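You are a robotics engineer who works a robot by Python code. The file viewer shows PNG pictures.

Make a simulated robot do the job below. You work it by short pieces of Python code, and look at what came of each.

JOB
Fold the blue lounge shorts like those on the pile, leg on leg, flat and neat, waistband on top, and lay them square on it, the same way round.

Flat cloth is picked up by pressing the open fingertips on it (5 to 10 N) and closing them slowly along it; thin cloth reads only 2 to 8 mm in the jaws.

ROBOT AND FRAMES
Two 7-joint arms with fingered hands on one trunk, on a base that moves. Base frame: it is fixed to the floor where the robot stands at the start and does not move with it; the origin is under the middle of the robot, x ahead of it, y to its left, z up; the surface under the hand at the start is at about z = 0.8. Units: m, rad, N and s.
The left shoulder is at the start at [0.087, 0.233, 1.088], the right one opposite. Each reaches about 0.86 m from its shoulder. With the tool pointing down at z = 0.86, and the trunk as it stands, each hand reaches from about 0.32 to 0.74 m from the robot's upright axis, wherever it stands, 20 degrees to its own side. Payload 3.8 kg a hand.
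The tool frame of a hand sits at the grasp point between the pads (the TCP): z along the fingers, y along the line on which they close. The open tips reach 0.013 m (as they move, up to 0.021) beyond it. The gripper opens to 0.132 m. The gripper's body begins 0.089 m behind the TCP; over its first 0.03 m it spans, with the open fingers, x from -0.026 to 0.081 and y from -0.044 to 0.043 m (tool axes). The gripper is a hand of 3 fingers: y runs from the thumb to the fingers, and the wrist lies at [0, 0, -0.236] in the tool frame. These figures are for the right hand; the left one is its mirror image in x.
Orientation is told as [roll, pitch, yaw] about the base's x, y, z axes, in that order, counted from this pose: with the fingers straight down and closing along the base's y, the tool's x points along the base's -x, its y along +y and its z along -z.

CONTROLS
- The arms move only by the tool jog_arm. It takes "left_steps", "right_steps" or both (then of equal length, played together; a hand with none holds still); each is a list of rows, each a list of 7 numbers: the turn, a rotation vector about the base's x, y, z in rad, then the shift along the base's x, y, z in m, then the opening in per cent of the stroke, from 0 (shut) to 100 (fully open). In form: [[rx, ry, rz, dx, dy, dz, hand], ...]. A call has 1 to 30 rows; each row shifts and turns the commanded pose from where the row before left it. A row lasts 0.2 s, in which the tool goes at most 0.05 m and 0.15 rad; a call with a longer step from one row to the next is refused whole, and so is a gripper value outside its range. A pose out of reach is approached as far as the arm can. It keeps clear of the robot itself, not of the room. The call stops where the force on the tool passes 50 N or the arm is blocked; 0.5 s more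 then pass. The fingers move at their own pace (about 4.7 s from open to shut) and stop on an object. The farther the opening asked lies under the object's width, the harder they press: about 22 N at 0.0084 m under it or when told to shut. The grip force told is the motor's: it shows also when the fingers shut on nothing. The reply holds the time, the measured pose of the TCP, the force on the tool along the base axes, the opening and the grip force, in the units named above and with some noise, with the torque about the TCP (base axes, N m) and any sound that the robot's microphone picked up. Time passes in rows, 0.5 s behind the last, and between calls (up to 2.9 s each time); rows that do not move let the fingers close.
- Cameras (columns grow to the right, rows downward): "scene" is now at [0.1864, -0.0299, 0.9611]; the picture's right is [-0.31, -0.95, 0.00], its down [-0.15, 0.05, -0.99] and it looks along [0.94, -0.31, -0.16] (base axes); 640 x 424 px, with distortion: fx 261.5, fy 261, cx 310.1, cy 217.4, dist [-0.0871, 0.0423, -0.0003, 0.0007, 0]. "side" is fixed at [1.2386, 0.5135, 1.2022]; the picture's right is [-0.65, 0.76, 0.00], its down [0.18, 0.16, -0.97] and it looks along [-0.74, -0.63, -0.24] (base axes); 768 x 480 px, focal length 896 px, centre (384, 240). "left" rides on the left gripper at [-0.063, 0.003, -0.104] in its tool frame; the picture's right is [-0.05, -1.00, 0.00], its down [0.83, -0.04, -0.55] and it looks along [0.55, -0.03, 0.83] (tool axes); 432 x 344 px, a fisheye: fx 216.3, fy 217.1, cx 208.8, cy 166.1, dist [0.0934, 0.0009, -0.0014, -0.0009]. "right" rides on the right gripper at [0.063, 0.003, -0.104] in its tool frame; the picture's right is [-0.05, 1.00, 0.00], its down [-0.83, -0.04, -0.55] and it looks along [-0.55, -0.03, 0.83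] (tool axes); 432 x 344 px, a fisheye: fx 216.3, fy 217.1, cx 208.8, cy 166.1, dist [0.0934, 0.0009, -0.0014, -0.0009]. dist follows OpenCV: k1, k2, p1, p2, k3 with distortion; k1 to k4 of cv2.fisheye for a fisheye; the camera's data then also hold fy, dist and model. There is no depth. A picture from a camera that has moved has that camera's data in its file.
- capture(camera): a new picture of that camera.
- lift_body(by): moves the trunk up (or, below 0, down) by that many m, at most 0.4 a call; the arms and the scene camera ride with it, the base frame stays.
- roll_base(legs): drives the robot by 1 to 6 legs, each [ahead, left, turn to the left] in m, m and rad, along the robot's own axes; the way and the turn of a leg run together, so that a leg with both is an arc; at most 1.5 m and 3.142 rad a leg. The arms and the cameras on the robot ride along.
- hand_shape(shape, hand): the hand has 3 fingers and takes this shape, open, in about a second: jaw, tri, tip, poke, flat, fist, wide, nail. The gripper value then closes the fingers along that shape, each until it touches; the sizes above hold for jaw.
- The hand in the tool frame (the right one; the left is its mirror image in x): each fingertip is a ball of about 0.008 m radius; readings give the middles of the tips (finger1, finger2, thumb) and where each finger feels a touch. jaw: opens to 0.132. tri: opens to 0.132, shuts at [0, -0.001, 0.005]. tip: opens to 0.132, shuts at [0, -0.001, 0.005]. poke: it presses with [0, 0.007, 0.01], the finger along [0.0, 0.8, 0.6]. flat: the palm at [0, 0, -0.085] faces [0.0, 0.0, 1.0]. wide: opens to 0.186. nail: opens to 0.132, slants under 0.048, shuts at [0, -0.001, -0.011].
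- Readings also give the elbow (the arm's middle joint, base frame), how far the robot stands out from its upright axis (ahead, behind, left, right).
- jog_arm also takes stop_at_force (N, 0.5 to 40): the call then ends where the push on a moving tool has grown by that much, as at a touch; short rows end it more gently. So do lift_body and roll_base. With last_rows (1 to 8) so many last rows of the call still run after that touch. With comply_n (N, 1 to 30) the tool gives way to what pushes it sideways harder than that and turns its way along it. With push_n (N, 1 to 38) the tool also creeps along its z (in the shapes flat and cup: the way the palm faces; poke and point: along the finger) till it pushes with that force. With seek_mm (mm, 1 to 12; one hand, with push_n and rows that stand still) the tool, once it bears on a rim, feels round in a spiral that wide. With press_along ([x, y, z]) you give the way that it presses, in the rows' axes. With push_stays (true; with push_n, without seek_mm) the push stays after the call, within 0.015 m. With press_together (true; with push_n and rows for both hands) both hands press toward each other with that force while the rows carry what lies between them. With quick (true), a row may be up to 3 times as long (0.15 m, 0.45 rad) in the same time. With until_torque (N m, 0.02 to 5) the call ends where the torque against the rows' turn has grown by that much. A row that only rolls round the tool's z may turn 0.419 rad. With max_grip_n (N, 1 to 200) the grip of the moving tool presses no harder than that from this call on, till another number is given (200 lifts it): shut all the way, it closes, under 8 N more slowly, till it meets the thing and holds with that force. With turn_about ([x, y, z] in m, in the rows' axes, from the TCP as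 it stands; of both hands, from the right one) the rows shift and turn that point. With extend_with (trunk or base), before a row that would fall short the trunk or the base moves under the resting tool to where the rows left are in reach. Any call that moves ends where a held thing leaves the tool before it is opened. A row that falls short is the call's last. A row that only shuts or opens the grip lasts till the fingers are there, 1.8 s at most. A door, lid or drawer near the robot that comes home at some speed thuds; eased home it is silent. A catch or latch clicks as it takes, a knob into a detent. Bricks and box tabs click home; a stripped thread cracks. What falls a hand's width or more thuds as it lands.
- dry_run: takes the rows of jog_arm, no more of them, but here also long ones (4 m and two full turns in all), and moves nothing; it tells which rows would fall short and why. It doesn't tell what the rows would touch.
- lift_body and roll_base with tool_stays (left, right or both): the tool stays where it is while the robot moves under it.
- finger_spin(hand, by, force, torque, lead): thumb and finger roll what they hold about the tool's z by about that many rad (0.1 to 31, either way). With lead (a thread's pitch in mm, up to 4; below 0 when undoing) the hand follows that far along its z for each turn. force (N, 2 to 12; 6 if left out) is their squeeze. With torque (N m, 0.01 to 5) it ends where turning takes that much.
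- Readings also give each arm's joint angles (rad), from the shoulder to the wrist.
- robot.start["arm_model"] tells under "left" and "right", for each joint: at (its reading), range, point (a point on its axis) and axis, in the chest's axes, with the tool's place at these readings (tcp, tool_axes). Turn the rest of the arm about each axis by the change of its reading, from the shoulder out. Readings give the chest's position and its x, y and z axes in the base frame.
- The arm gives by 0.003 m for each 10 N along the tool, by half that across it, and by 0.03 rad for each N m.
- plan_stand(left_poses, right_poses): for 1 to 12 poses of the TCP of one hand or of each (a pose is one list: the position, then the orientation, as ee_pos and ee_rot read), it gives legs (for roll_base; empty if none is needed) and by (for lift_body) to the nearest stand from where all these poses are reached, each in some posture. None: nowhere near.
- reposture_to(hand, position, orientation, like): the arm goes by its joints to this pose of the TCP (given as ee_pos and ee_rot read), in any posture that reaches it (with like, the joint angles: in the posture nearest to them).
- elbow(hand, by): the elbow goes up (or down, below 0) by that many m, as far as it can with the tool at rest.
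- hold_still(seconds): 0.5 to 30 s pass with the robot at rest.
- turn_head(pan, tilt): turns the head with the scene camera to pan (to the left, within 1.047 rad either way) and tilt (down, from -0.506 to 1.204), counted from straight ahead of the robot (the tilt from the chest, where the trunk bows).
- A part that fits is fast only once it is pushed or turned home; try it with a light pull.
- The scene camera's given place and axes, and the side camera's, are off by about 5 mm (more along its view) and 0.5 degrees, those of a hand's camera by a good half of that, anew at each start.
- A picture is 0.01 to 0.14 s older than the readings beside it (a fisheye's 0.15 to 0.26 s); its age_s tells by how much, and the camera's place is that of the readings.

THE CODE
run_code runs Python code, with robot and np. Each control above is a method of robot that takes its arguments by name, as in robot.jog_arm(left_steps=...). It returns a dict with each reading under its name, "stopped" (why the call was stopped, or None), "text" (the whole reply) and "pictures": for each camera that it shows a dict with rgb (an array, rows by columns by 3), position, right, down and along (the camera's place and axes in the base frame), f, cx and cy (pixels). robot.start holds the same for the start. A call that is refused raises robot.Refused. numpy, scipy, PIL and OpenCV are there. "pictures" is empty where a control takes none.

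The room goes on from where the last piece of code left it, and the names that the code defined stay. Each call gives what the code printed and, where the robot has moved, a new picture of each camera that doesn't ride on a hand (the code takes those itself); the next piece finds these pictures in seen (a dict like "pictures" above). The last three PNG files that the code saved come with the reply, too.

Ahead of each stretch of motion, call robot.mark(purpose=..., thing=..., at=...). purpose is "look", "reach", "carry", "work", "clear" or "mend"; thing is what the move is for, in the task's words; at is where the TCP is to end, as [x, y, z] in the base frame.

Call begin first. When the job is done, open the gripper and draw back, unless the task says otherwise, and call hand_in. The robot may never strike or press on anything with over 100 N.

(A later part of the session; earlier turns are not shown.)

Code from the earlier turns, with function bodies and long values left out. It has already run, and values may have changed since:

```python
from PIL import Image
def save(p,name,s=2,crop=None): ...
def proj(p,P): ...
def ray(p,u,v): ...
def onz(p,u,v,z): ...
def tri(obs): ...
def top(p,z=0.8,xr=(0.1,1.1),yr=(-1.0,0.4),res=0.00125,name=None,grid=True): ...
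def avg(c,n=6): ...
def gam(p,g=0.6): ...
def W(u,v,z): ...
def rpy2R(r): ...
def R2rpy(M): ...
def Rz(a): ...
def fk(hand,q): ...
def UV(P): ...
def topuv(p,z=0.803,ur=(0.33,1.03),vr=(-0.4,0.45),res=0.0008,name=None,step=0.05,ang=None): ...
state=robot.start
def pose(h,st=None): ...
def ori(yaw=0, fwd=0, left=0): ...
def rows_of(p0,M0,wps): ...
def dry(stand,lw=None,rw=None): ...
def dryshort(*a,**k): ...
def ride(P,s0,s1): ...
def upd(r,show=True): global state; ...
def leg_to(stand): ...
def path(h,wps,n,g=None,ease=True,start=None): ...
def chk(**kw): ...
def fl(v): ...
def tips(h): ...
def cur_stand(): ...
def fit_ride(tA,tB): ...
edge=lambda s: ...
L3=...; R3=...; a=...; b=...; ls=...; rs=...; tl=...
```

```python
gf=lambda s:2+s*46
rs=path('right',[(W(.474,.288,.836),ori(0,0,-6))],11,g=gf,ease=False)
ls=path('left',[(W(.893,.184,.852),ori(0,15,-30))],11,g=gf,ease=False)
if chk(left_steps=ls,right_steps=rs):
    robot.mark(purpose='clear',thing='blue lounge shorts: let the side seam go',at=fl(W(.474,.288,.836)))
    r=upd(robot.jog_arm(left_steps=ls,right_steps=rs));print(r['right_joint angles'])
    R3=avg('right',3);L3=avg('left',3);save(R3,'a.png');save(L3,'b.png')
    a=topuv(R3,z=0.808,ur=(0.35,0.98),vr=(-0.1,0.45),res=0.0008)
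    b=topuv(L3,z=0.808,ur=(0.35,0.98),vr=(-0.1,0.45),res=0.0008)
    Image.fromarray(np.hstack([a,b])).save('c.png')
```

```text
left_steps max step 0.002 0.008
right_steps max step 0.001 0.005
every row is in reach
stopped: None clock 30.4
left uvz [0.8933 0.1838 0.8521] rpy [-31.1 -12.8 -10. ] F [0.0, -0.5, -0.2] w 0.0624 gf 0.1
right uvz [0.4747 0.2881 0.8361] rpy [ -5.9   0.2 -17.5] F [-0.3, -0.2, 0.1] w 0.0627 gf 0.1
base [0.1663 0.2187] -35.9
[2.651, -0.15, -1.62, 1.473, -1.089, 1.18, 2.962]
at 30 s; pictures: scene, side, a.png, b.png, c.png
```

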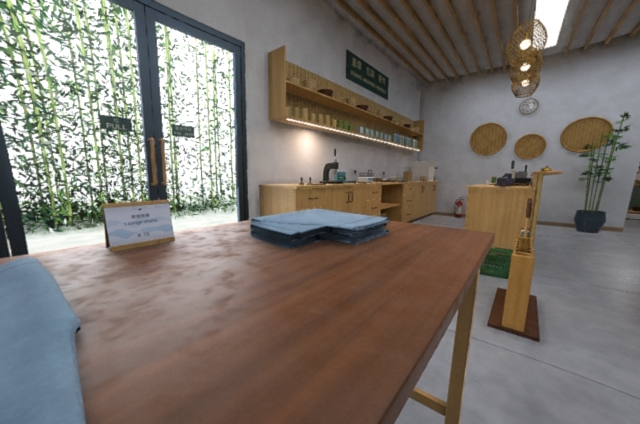

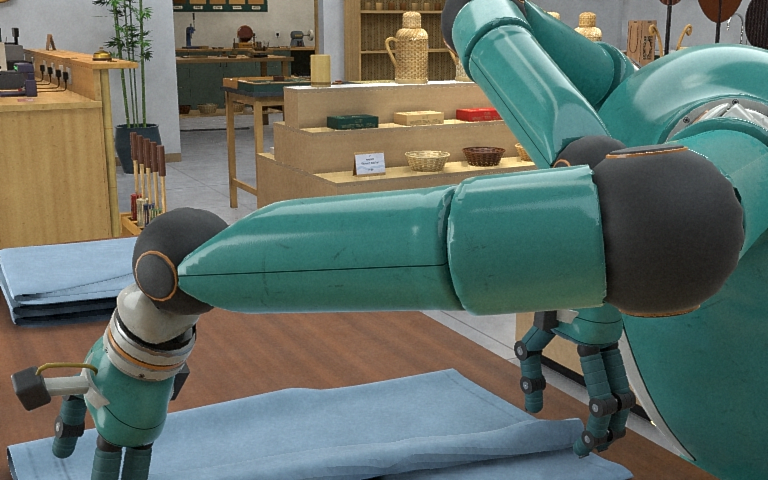

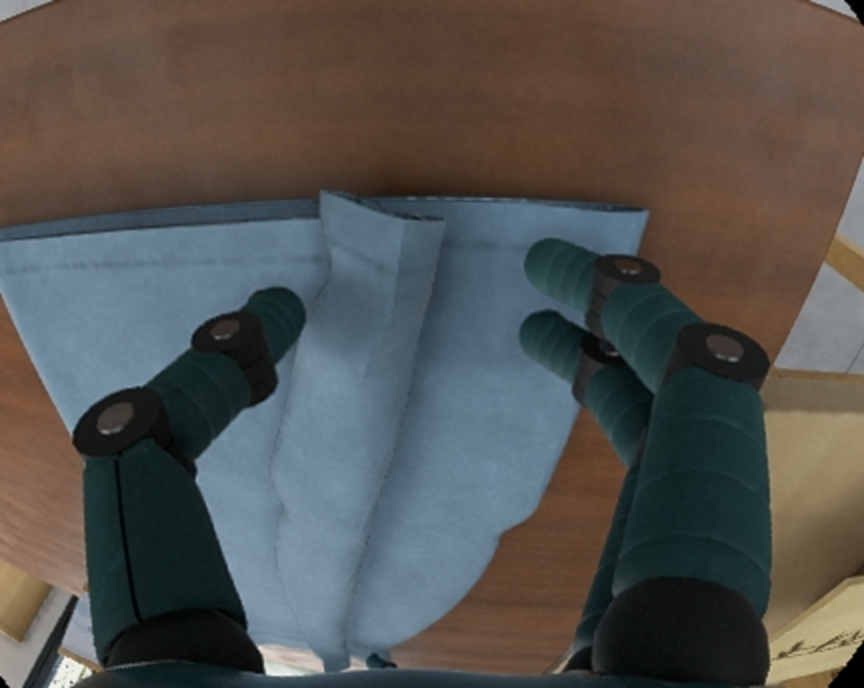

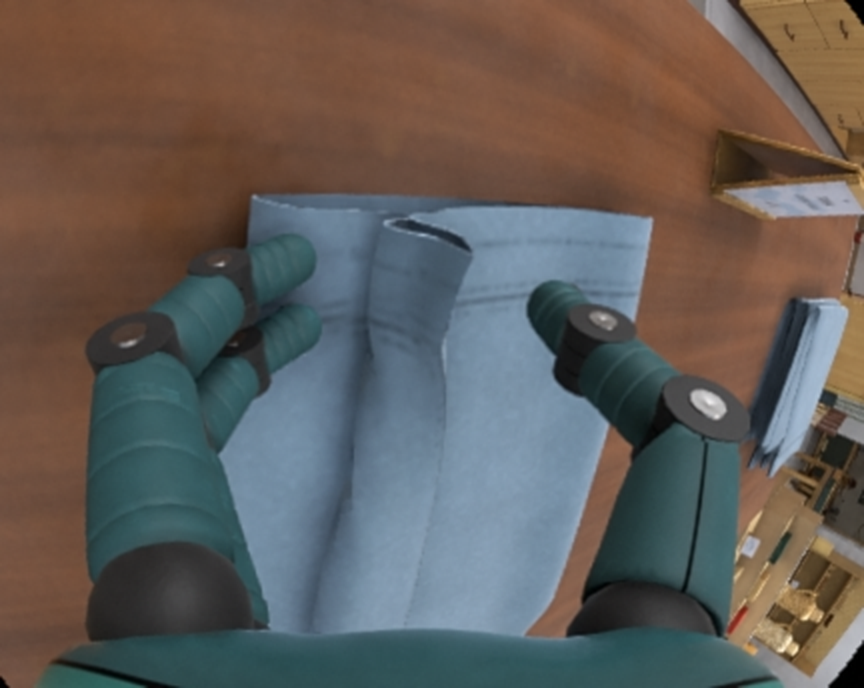

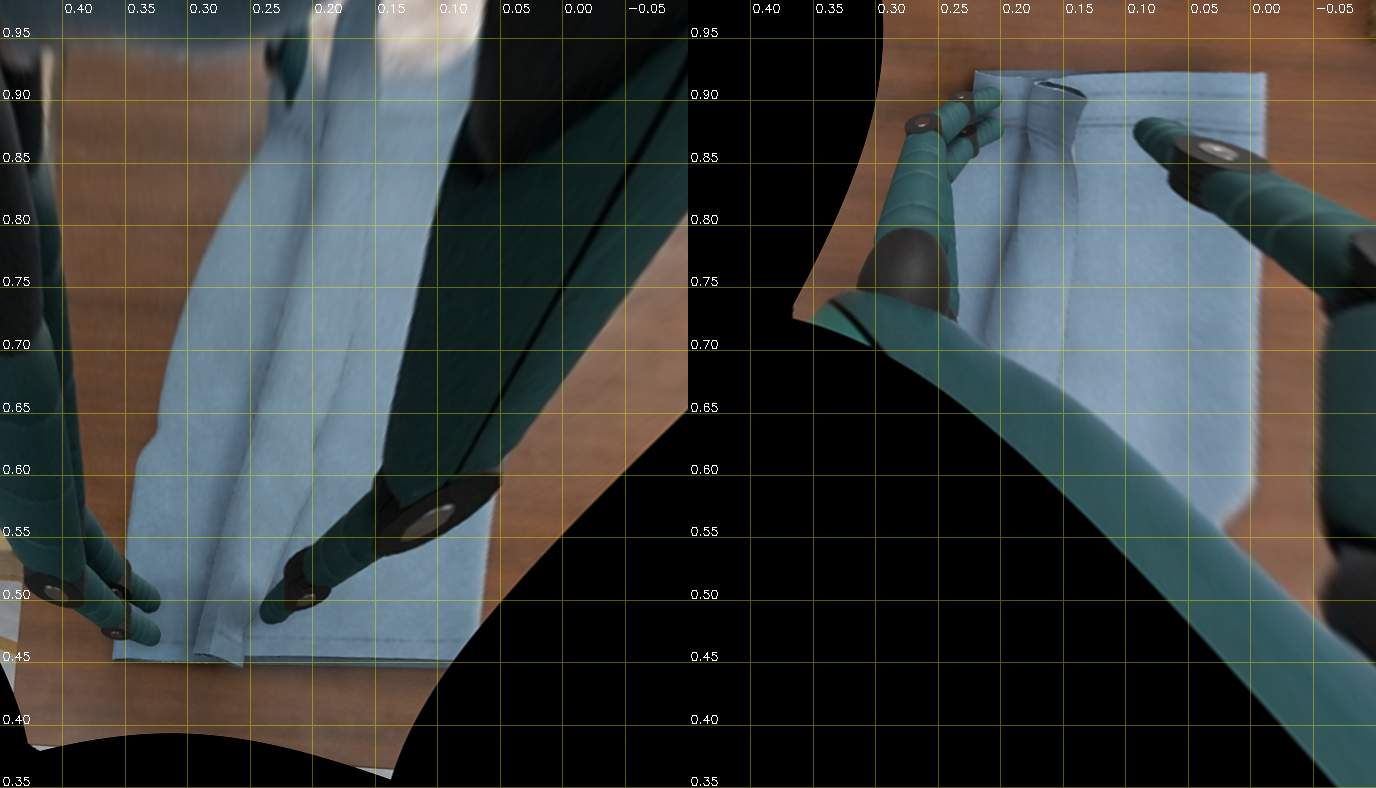

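```python
D3=avg('side')
save(gam(D3,.8),'a.png',s=4,crop=(380,350,680,480))
save(gam(L3,.9),'b.png',s=5,crop=(110,80,340,220))
X,e=tri([(R3,160,95),(D3,578,419)]);print('hem flap corner',UV(X),e)
X,e=tri([(R3,323,104.5),(D3,632,478)]);print('lower corner',UV(X),e)
print([UV(t) for t in tips('right')],[UV(t) for t in tips('left')])
for z in (0.82,0.83,0.84,0.85): print(z,UV(onz(L3,235.5,125,z)),UV(onz(L3,222,172,z)),UV(onz(L3,192,111,z)))
save(gam(R3,.9),'c.png',s=8,crop=(120,280,220,344))
```

```text
hem flap corner [0.4394 0.2667 0.8224] [array([ 7.8, -6.5]), array([-5.1, -3. ])]
lower corner [0.4547 0.3613 0.8034] [array([-1.2,  0.9]), array([1.1, 0.1])]
[array([0.4628, 0.3262, 0.8279]), array([0.4873, 0.3268, 0.8271]), array([0.4749, 0.2468, 0.8361])] [array([0.9067, 0.216 , 0.8302]), array([0.8833, 0.2129, 0.8256]), array([0.8945, 0.1471, 0.8687])]
0.82 [0.9044 0.141  0.82  ] [0.8672 0.1507 0.82  ] [0.915  0.1789 0.82  ]
0.83 [0.9061 0.149  0.83  ] [0.8718 0.1579 0.83  ] [0.9159 0.184  0.83  ]
0.84 [0.9079 0.1569 0.84  ] [0.8763 0.1651 0.84  ] [0.9168 0.1891 0.84  ]
0.85 [0.9096 0.1649 0.85  ] [0.8809 0.1723 0.85  ] [0.9178 0.1941 0.85  ]
at 30 s; pictures: a.png, b.png, c.png
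```

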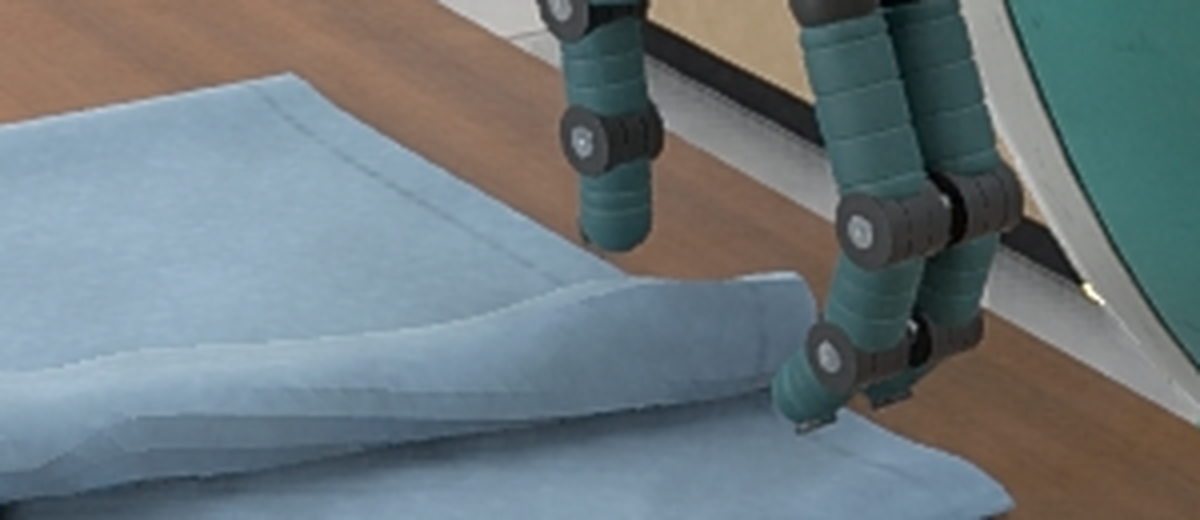

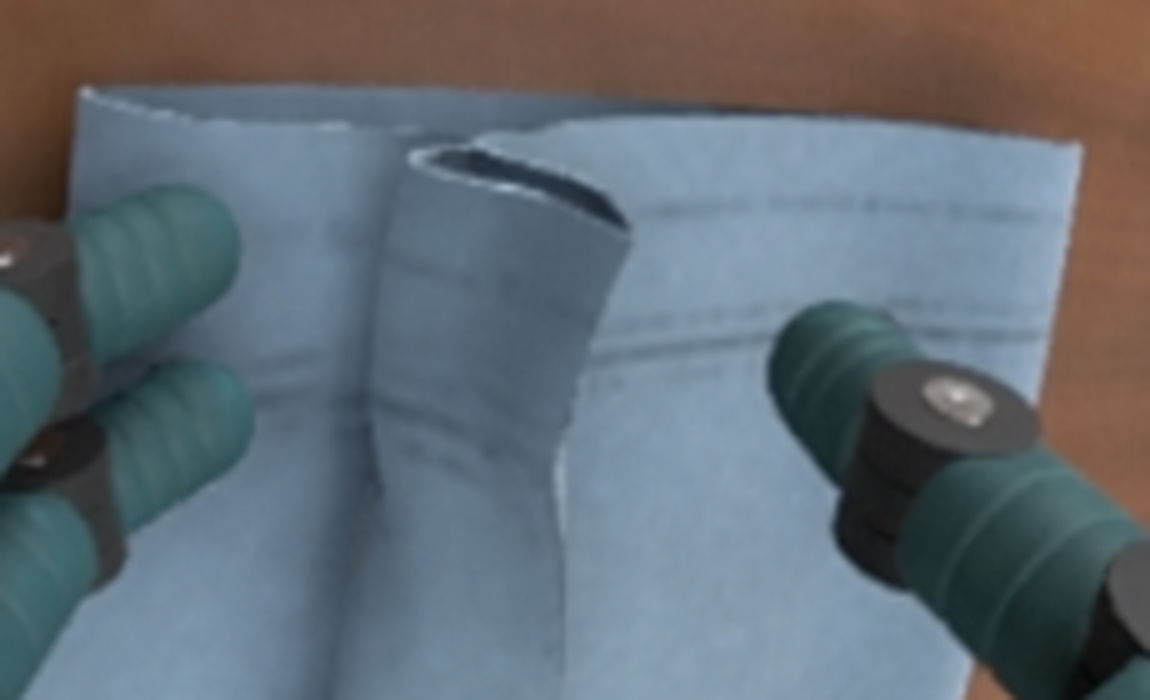

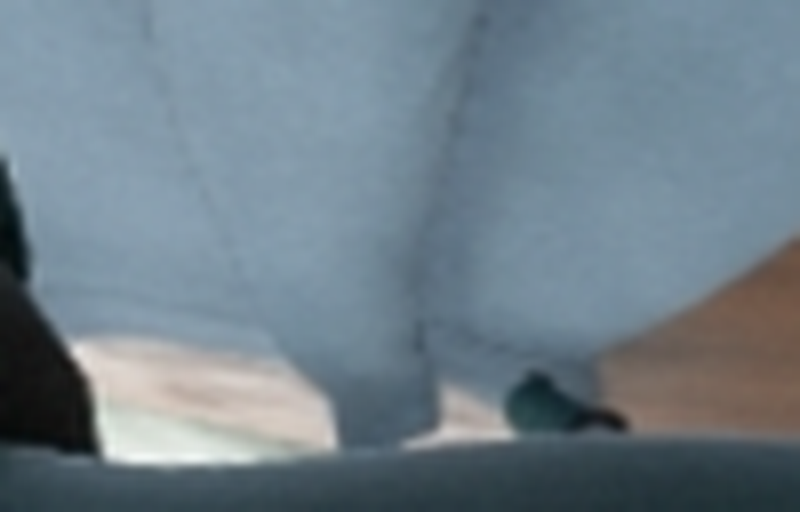

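```python
def via_tip(h,k,P,M): return (np.array(P)-M@np.array(state[h+'_fingertips'][k]),M)
rw=[(*via_tip('right',2,W(*p),ori(0,0,t)),T) for p,t,T in [((.465,.238,.823),3,.2),((.464,.262,.819),7,.38),((.466,.295,.826),13,.58),((.468,.33,.822),19,.8),((.47,.358,.823),24,1)]]
lw=[(*via_tip('left',2,W(*p),ori(0,12,t)),T) for p,t,T in [((.892,.138,.845),-12,.2),((.89,.146,.832),0,.38),((.89,.175,.832),5,.58),((.89,.205,.829),7,.8),((.89,.23,.829),8,1)]]
rs=path('right',rw,20,g=48,ease=False);ls=path('left',lw,20,g=48,ease=False)
if chk(left_steps=ls,right_steps=rs):
    robot.mark(purpose='mend',thing='blue lounge shorts: sweep the turned-back side seam flat',at=fl(rw[-1][0]))
    r=upd(robot.jog_arm(left_steps=ls,right_steps=rs));print(r['right_joint angles'])
    R3=avg('right',3);L3=avg('left',3);save(R3,'a.png');save(L3,'b.png')
    a=topuv(R3,z=0.808,ur=(0.35,0.98),vr=(-0.1,0.45),res=0.0008)
    b=topuv(L3,z=0.808,ur=(0.35,0.98),vr=(-0.1,0.45),res=0.0008)
    Image.fromarray(np.hstack([a,b])).save('c.png')
```

```text
left_steps max step 0.008 0.09
right_steps max step 0.009 0.047
every row is in reach
stopped: None clock 34.7
left uvz [0.8888 0.2688 0.8381] rpy [  8.1 -11.9 -19.3] F [-0.3, -0.2, 0.2] w 0.0627 gf 0.0
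right uvz [0.4697 0.3938 0.8436] rpy [ 23.9   0.1 -17.6] F [0.4, -0.7, 1.0] w 0.063 gf 0.1
base [0.1663 0.2187] -35.9
[2.522, -0.117, -1.574, 1.543, -1.168, 0.733, 2.997]
at 35 s; pictures: scene, side, a.png, b.png, c.png
```

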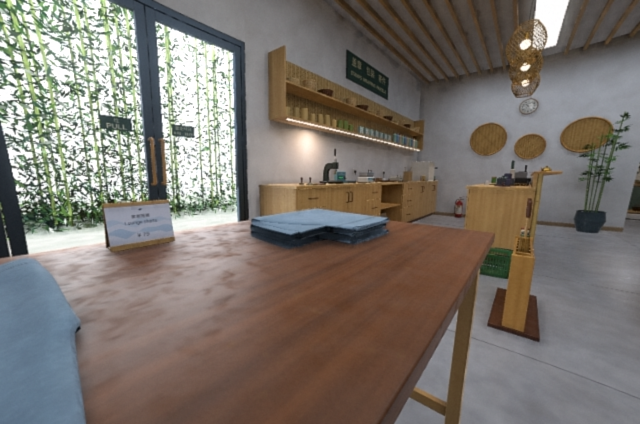

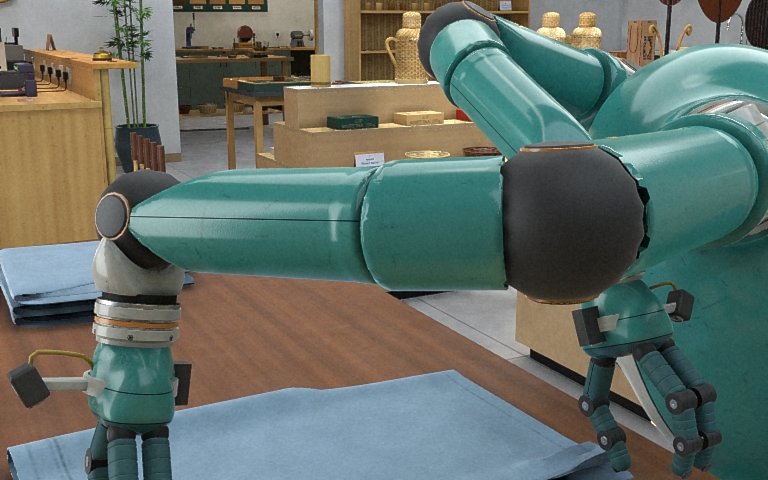

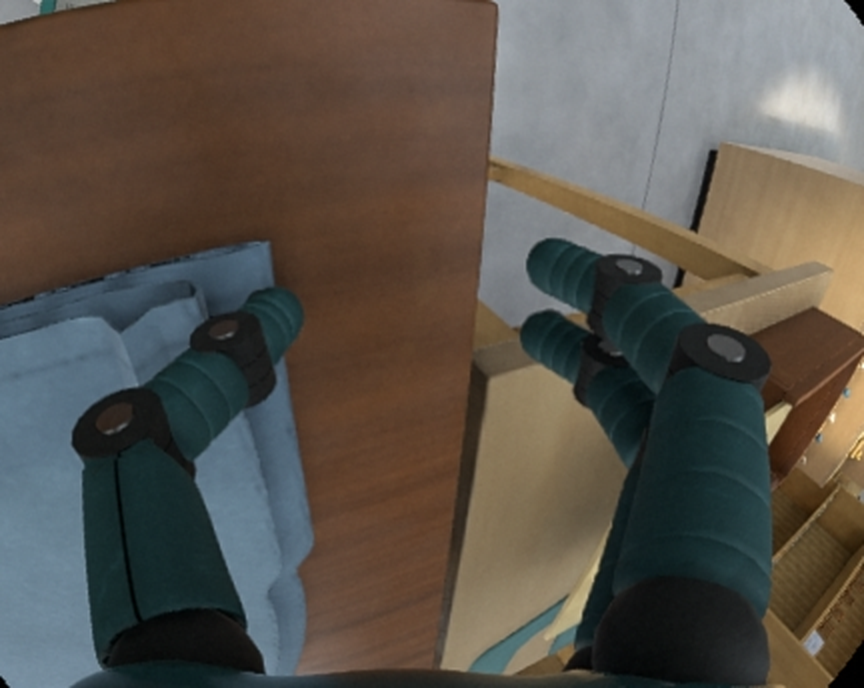

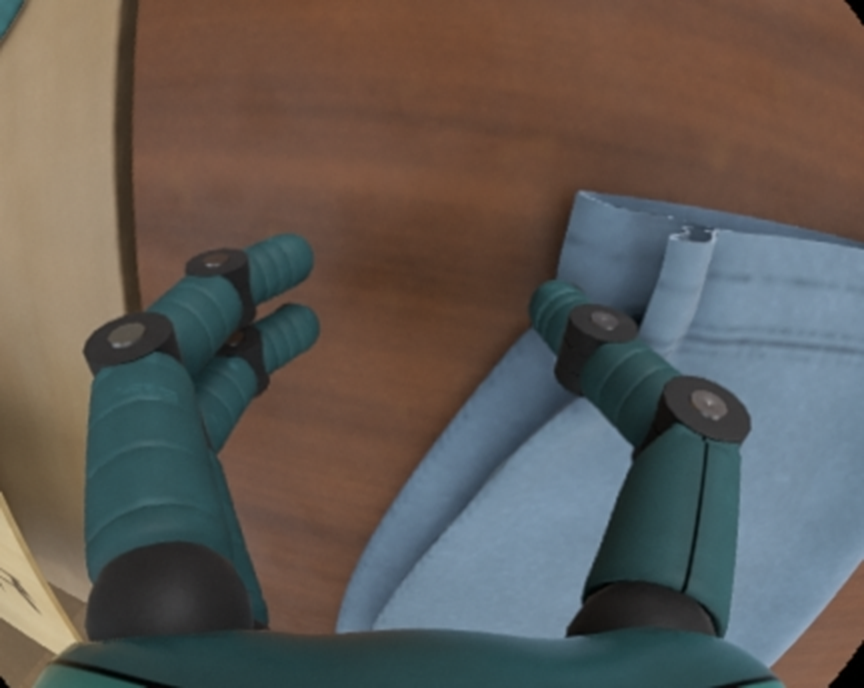

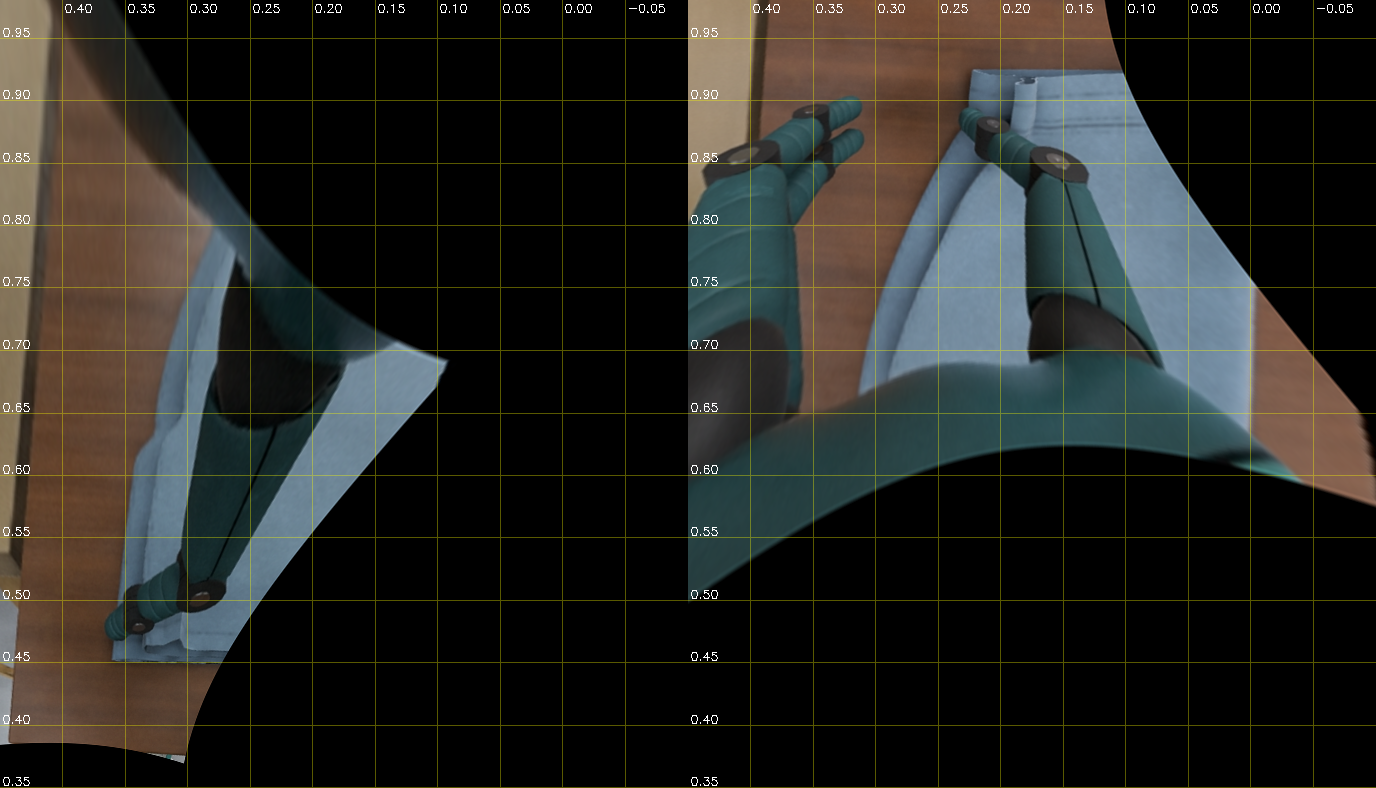

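```python
D3=avg('side');R3=avg('right',8);L3=avg('left',8)
save(gam(D3,.8),'a.png',s=6,crop=(480,400,680,480))
save(gam(L3,.8),'b.png',s=7,crop=(270,80,432,220))
save(gam(R3,.8),'c.png',s=7,crop=(0,110,160,250))
```

```text
at 35 s; pictures: a.png, b.png, c.png
```

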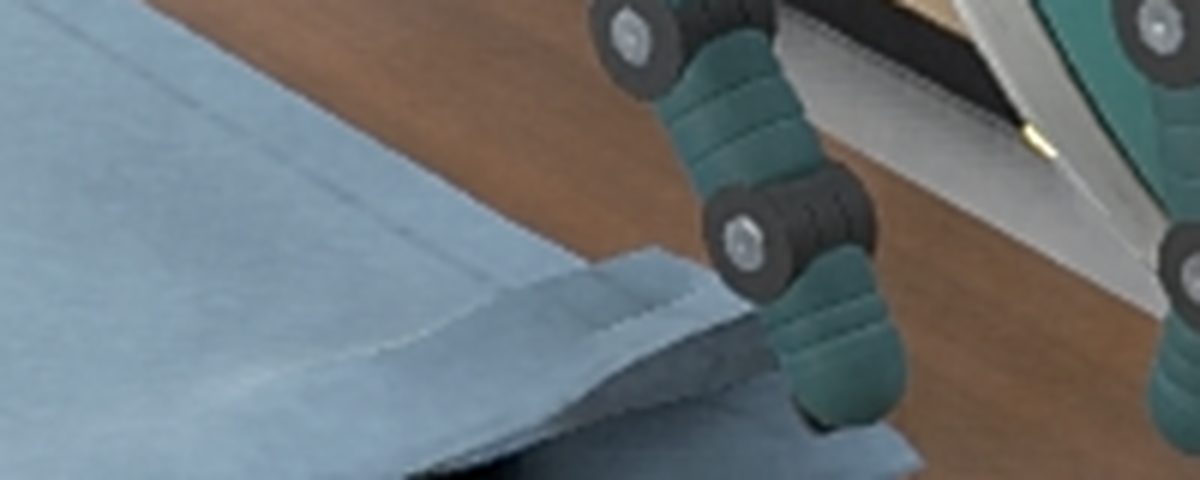

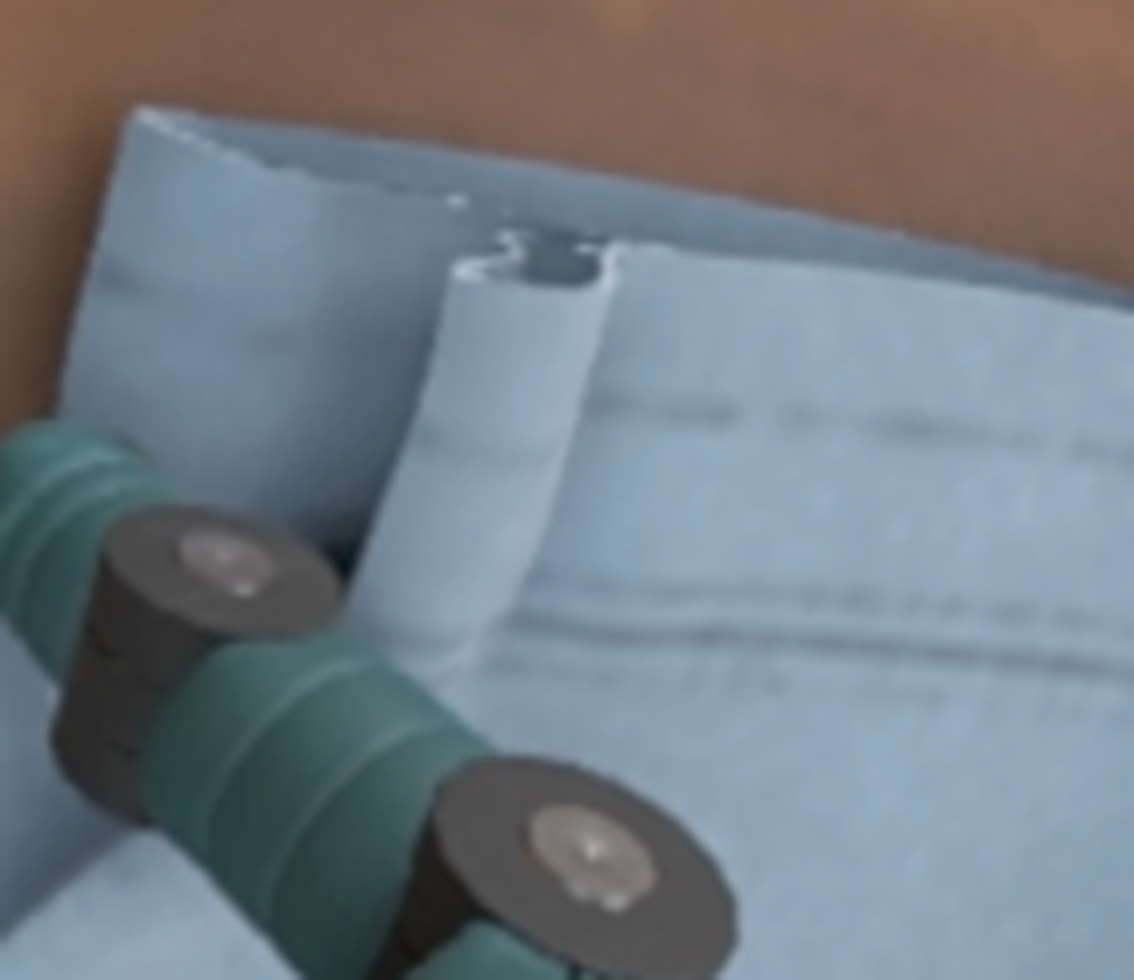

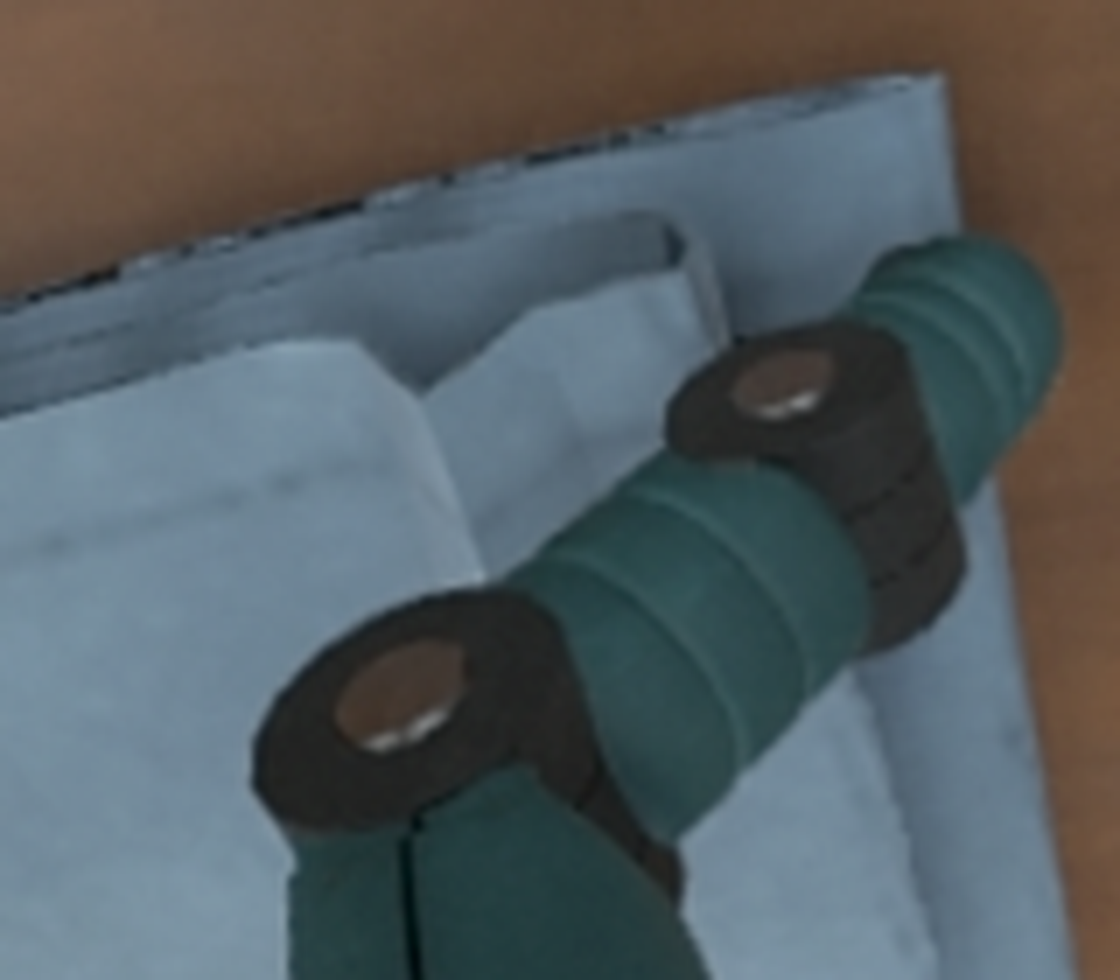

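```python
L4=L3;R4=R3
ML=ori(0,8,-32)
lw=[(*via_tip('left',2,W(.89,.225,.862),ori(0,10,-8)),.4),(W(.893,.197,.856),ML,1)]
rw=[(W(.475,.35,.90),ori(3,0,15),.25),(W(.52,.15,.95),ori(5,5,5),.65),(W(.58,0.0,.95),ori(5,10,0),1)]
ls=path('left',lw,14,g=38);rs=path('right',rw,14,g=35)
if chk(left_steps=ls,right_steps=rs):
    robot.mark(purpose='mend',thing='blue lounge shorts: upper waist corner',at=fl(lw[-1][0]))
    r=upd(robot.jog_arm(left_steps=ls,right_steps=rs));print(r['right_joint angles'])
    R3=avg('right',5);L3=avg('left',5);save(R3,'a.png');save(L3,'b.png')
    save(gam(L3,.8),'c.png',s=7,crop=(130,70,290,200))
```

```text
left_steps max step 0.012 0.066
right_steps max step 0.057 0.049
right hand would fall short: row 1, 2, 3 (row 1: the arm would meet the other arm; short by 0.003 m and 0.017 rad; another posture of the arm reaches the last pose; with extend_with the robot looks for a place from which the rows are in reach)
at 35 s; pictures: scene, side
```

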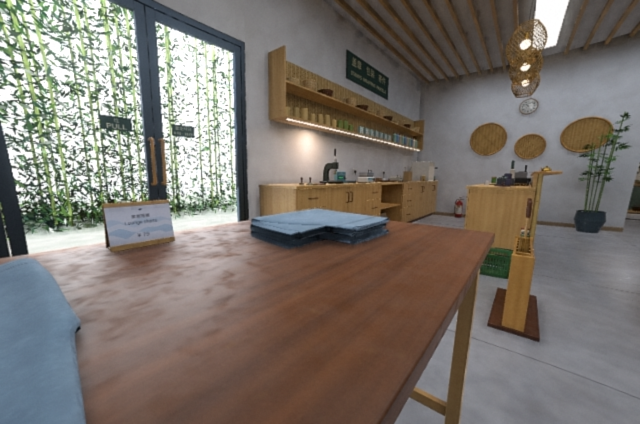

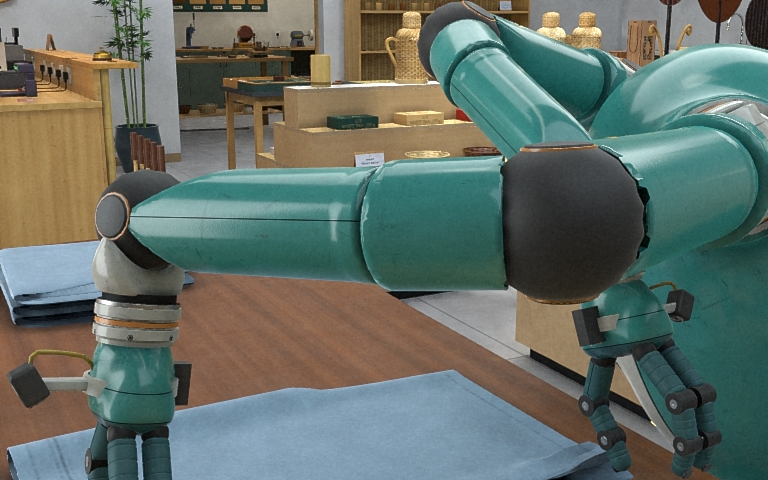

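```python
lw=[(*via_tip('left',2,W(.89,.228,.85),ori(0,12,3)),.3),(*via_tip('left',2,W(.89,.21,.868),ori(0,11,-10)),.6),(W(.893,.197,.856),ML,1)]
rw=[(W(.462,.35,.885),ori(2,0,22),.22),(W(.49,.18,.94),ori(5,3,10),.62),(W(.56,0.02,.95),ori(5,10,0),1)]
ls=path('left',lw,16,g=38);rs=path('right',rw,16,g=35)
if chk(left_steps=ls,right_steps=rs):
    robot.mark(purpose='mend',thing='blue lounge shorts: upper waist corner',at=fl(lw[-1][0]))
    r=upd(robot.jog_arm(left_steps=ls,right_steps=rs));print(r['right_joint angles'])
    R3=avg('right',5);L3=avg('left',5);save(R3,'a.png');save(L3,'b.png')
    save(gam(L3,.8),'c.png',s=7,crop=(130,70,290,200))
```

```text
left_steps max step 0.009 0.072
right_steps max step 0.042 0.054
every row is in reach
stopped: None clock 38.3
left uvz [0.8931 0.1978 0.8557] rpy [-31.9  -6.7 -13.1] F [0.3, -0.1, -0.1] w 0.0508 gf 0.0
right uvz [0.5603 0.0202 0.9503] rpy [ -0.7 -10.  -12.6] F [0.1, 0.2, 0.3] w 0.0462 gf 0.0
base [0.1663 0.2187] -35.9
[2.531, 0.686, -1.66, 1.82, -1.227, 1.185, 2.454]
at 38 s; pictures: scene, side, a.png, b.png, c.png
```

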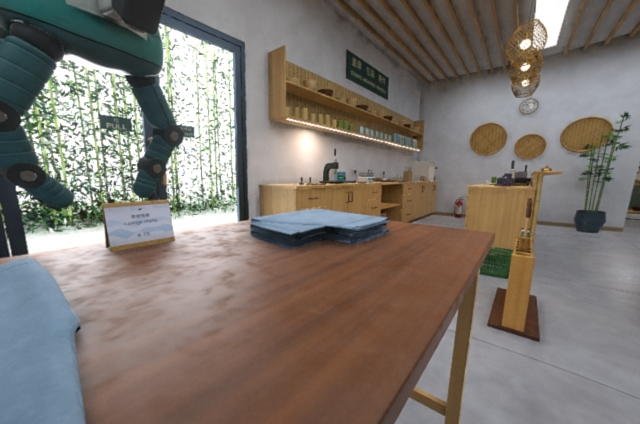

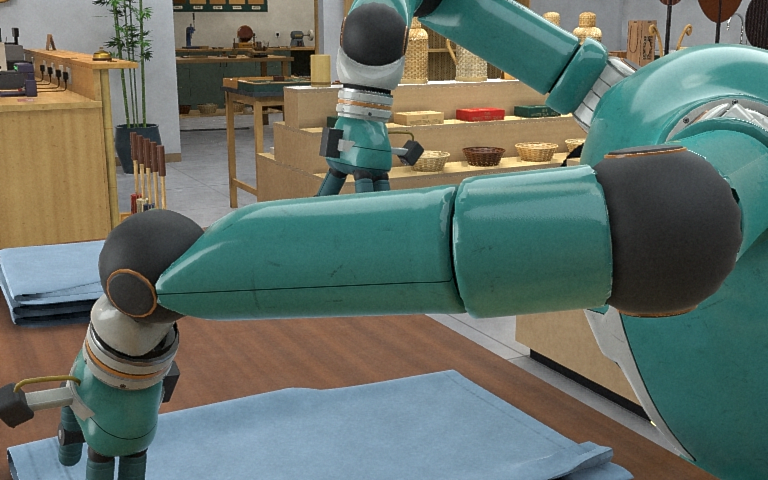

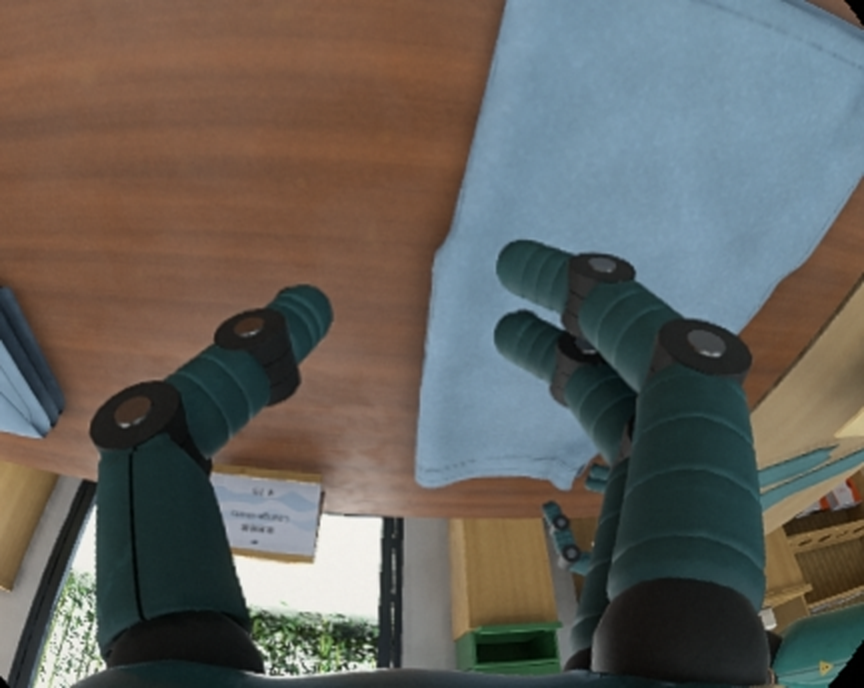

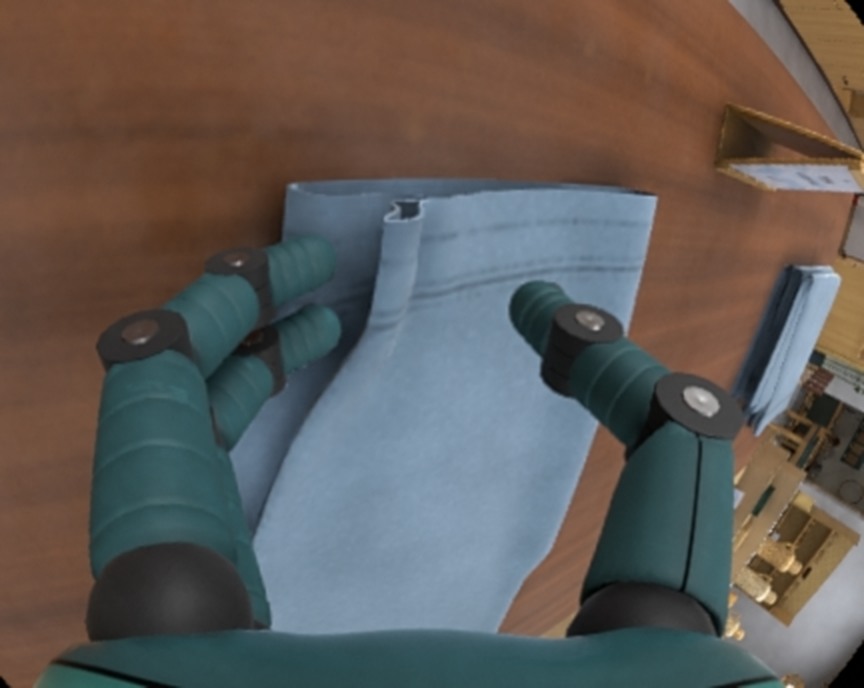

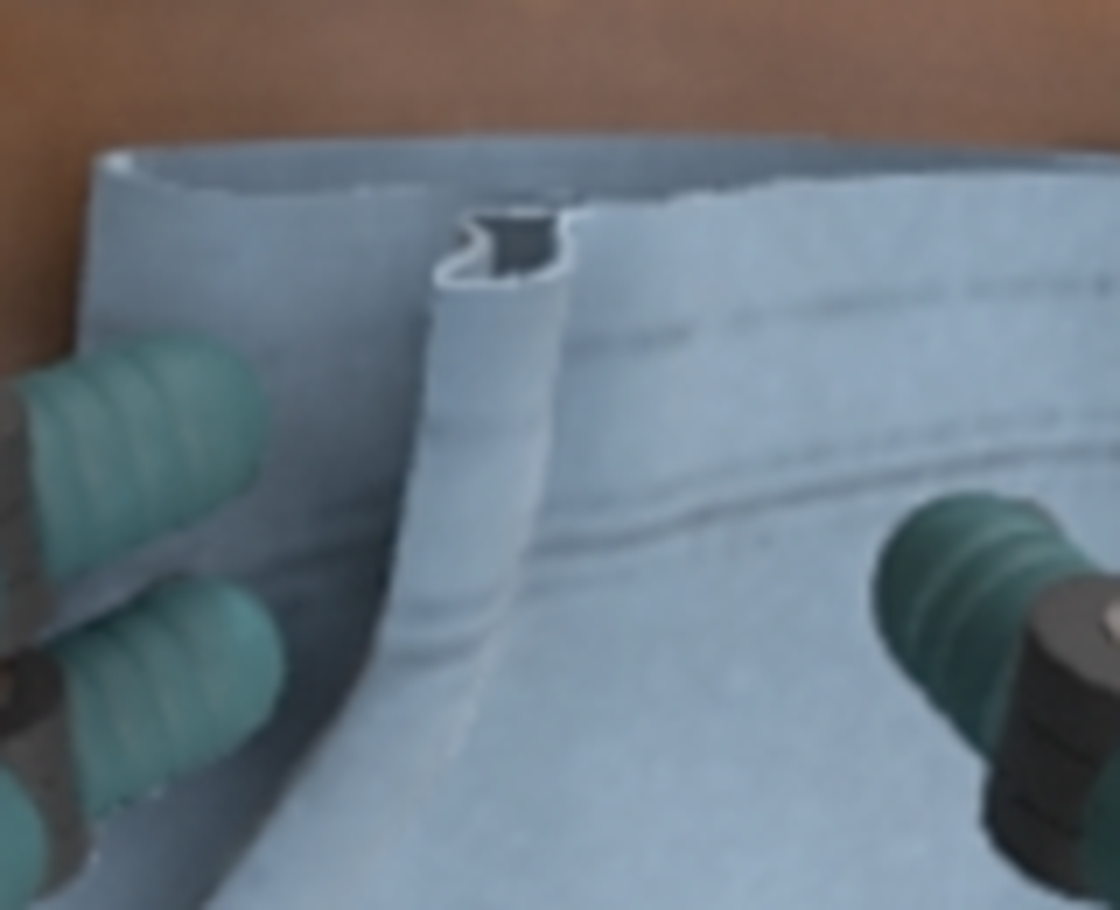

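```python
c4=lambda x,y:(270+x/7-.5,80+y/7-.5); c3=lambda x,y:(130+x/7-.5,70+y/7-.5)
for nm,a,b in [('fin tip',(455,268),(435,277)),('top right',(600,282),(560,272)),('wall base',(618,247),(570,212)),('notch',(520,255),(487,237)),('foot',(500,236),(462,218)),('lower corner',(138,108),(100,160)),('band wall',(515,615),(527,550))]:
    X,e=tri([(L4,*c4(*a)),(L3,*c3(*b))]);print(nm,UV(X),e)
print([UV(t) for t in tips('left')])
topuv(R3,z=0.81,ur=(0.35,0.98),vr=(-0.1,0.45),res=0.0008,name='a.png');
save(gam(R3,.8),'b.png',s=9,crop=(200,215,320,270))
```

```text
fin tip [0.9182 0.2069 0.8492] [array([ 1.7, -0.5]), array([-1.5,  0.8])]
top right [0.9189 0.198  0.8529] [array([ 1.2, -0.3]), array([-1. ,  0.4])]
wall base [0.9206 0.1878 0.8377] [array([ 1.7, -0.6]), array([-1.5,  0.7])]
notch [0.919  0.1967 0.8388] [array([ 1.8, -0.6]), array([-1.6,  0.8])]
foot [0.9197 0.1959 0.8331] [array([ 1.6, -0.5]), array([-1.4,  0.7])]
lower corner [0.9255 0.2265 0.8294] [array([ 1.3, -0.4]), array([-1.2,  0.6])]
band wall [0.8883 0.1878 0.8344] [array([ 0.8, -0.2]), array([-0.7,  0.3])]
[array([0.9049, 0.2246, 0.8354]), array([0.8815, 0.2223, 0.8334]), array([0.8941, 0.166 , 0.8707])]
at 38 s; pictures: a.png, b.png
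```

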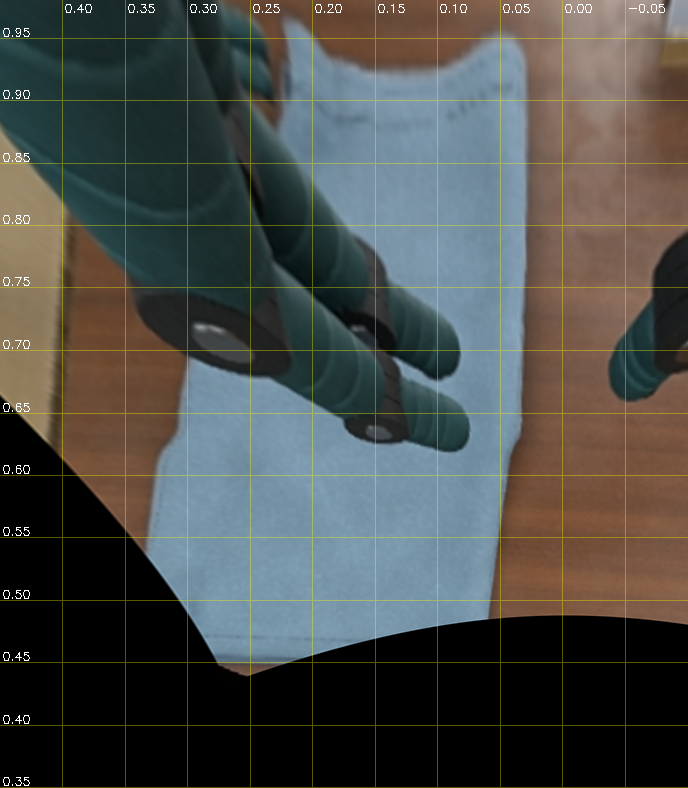

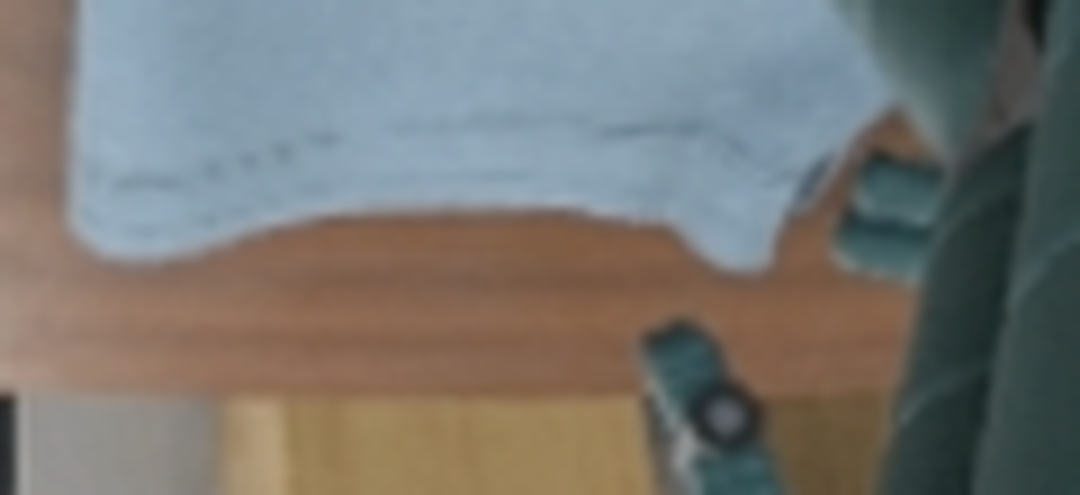

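```python
M=ML
def tcp_from_fingers(P,M,w):  # TCP such that the middle of the two finger tips is at P, at opening w
    return np.array(P)-M@np.array([0,w/2+0.008,0.005])
n=10;wps=[]
for i in range(1,n+1):
    s=i/n;w=0.05*(1-s)+0.004*s;g=38*(1-s)
    P=W(.897,.2235-0.023*min(1,s*1.3),.8345-0.005*min(1,s*1.6))
    wps.append((tcp_from_fingers(P,M,w),M,g))
wps+= [wps[-1]]
ls=rows_of(*pose('left'),wps)
if chk(left_steps=ls):
    r=upd(robot.jog_arm(left_steps=ls,max_grip_n=10))
    L3=avg('left',4);save(gam(L3,.8),'c.png',s=7,crop=(130,70,290,200))
    R3=avg('right',5);save(gam(R3,.8),'b.png',s=9,crop=(200,215,320,270))
```

```text
left_steps max step 0.004 0.007
every row is in reach
stopped: None clock 40.9
left uvz [0.8966 0.1943 0.8396] rpy [-31.9  -6.7 -13. ] F [0.0, -0.4, 0.1] w 0.0 gf 7.6
right uvz [0.5602 0.0204 0.9504] rpy [ -0.7 -10.  -12.5] F [-0.1, 0.2, 0.3] w 0.0462 gf 0.0
base [0.1663 0.2187] -35.9
at 41 s; pictures: scene, side, c.png, b.png
```

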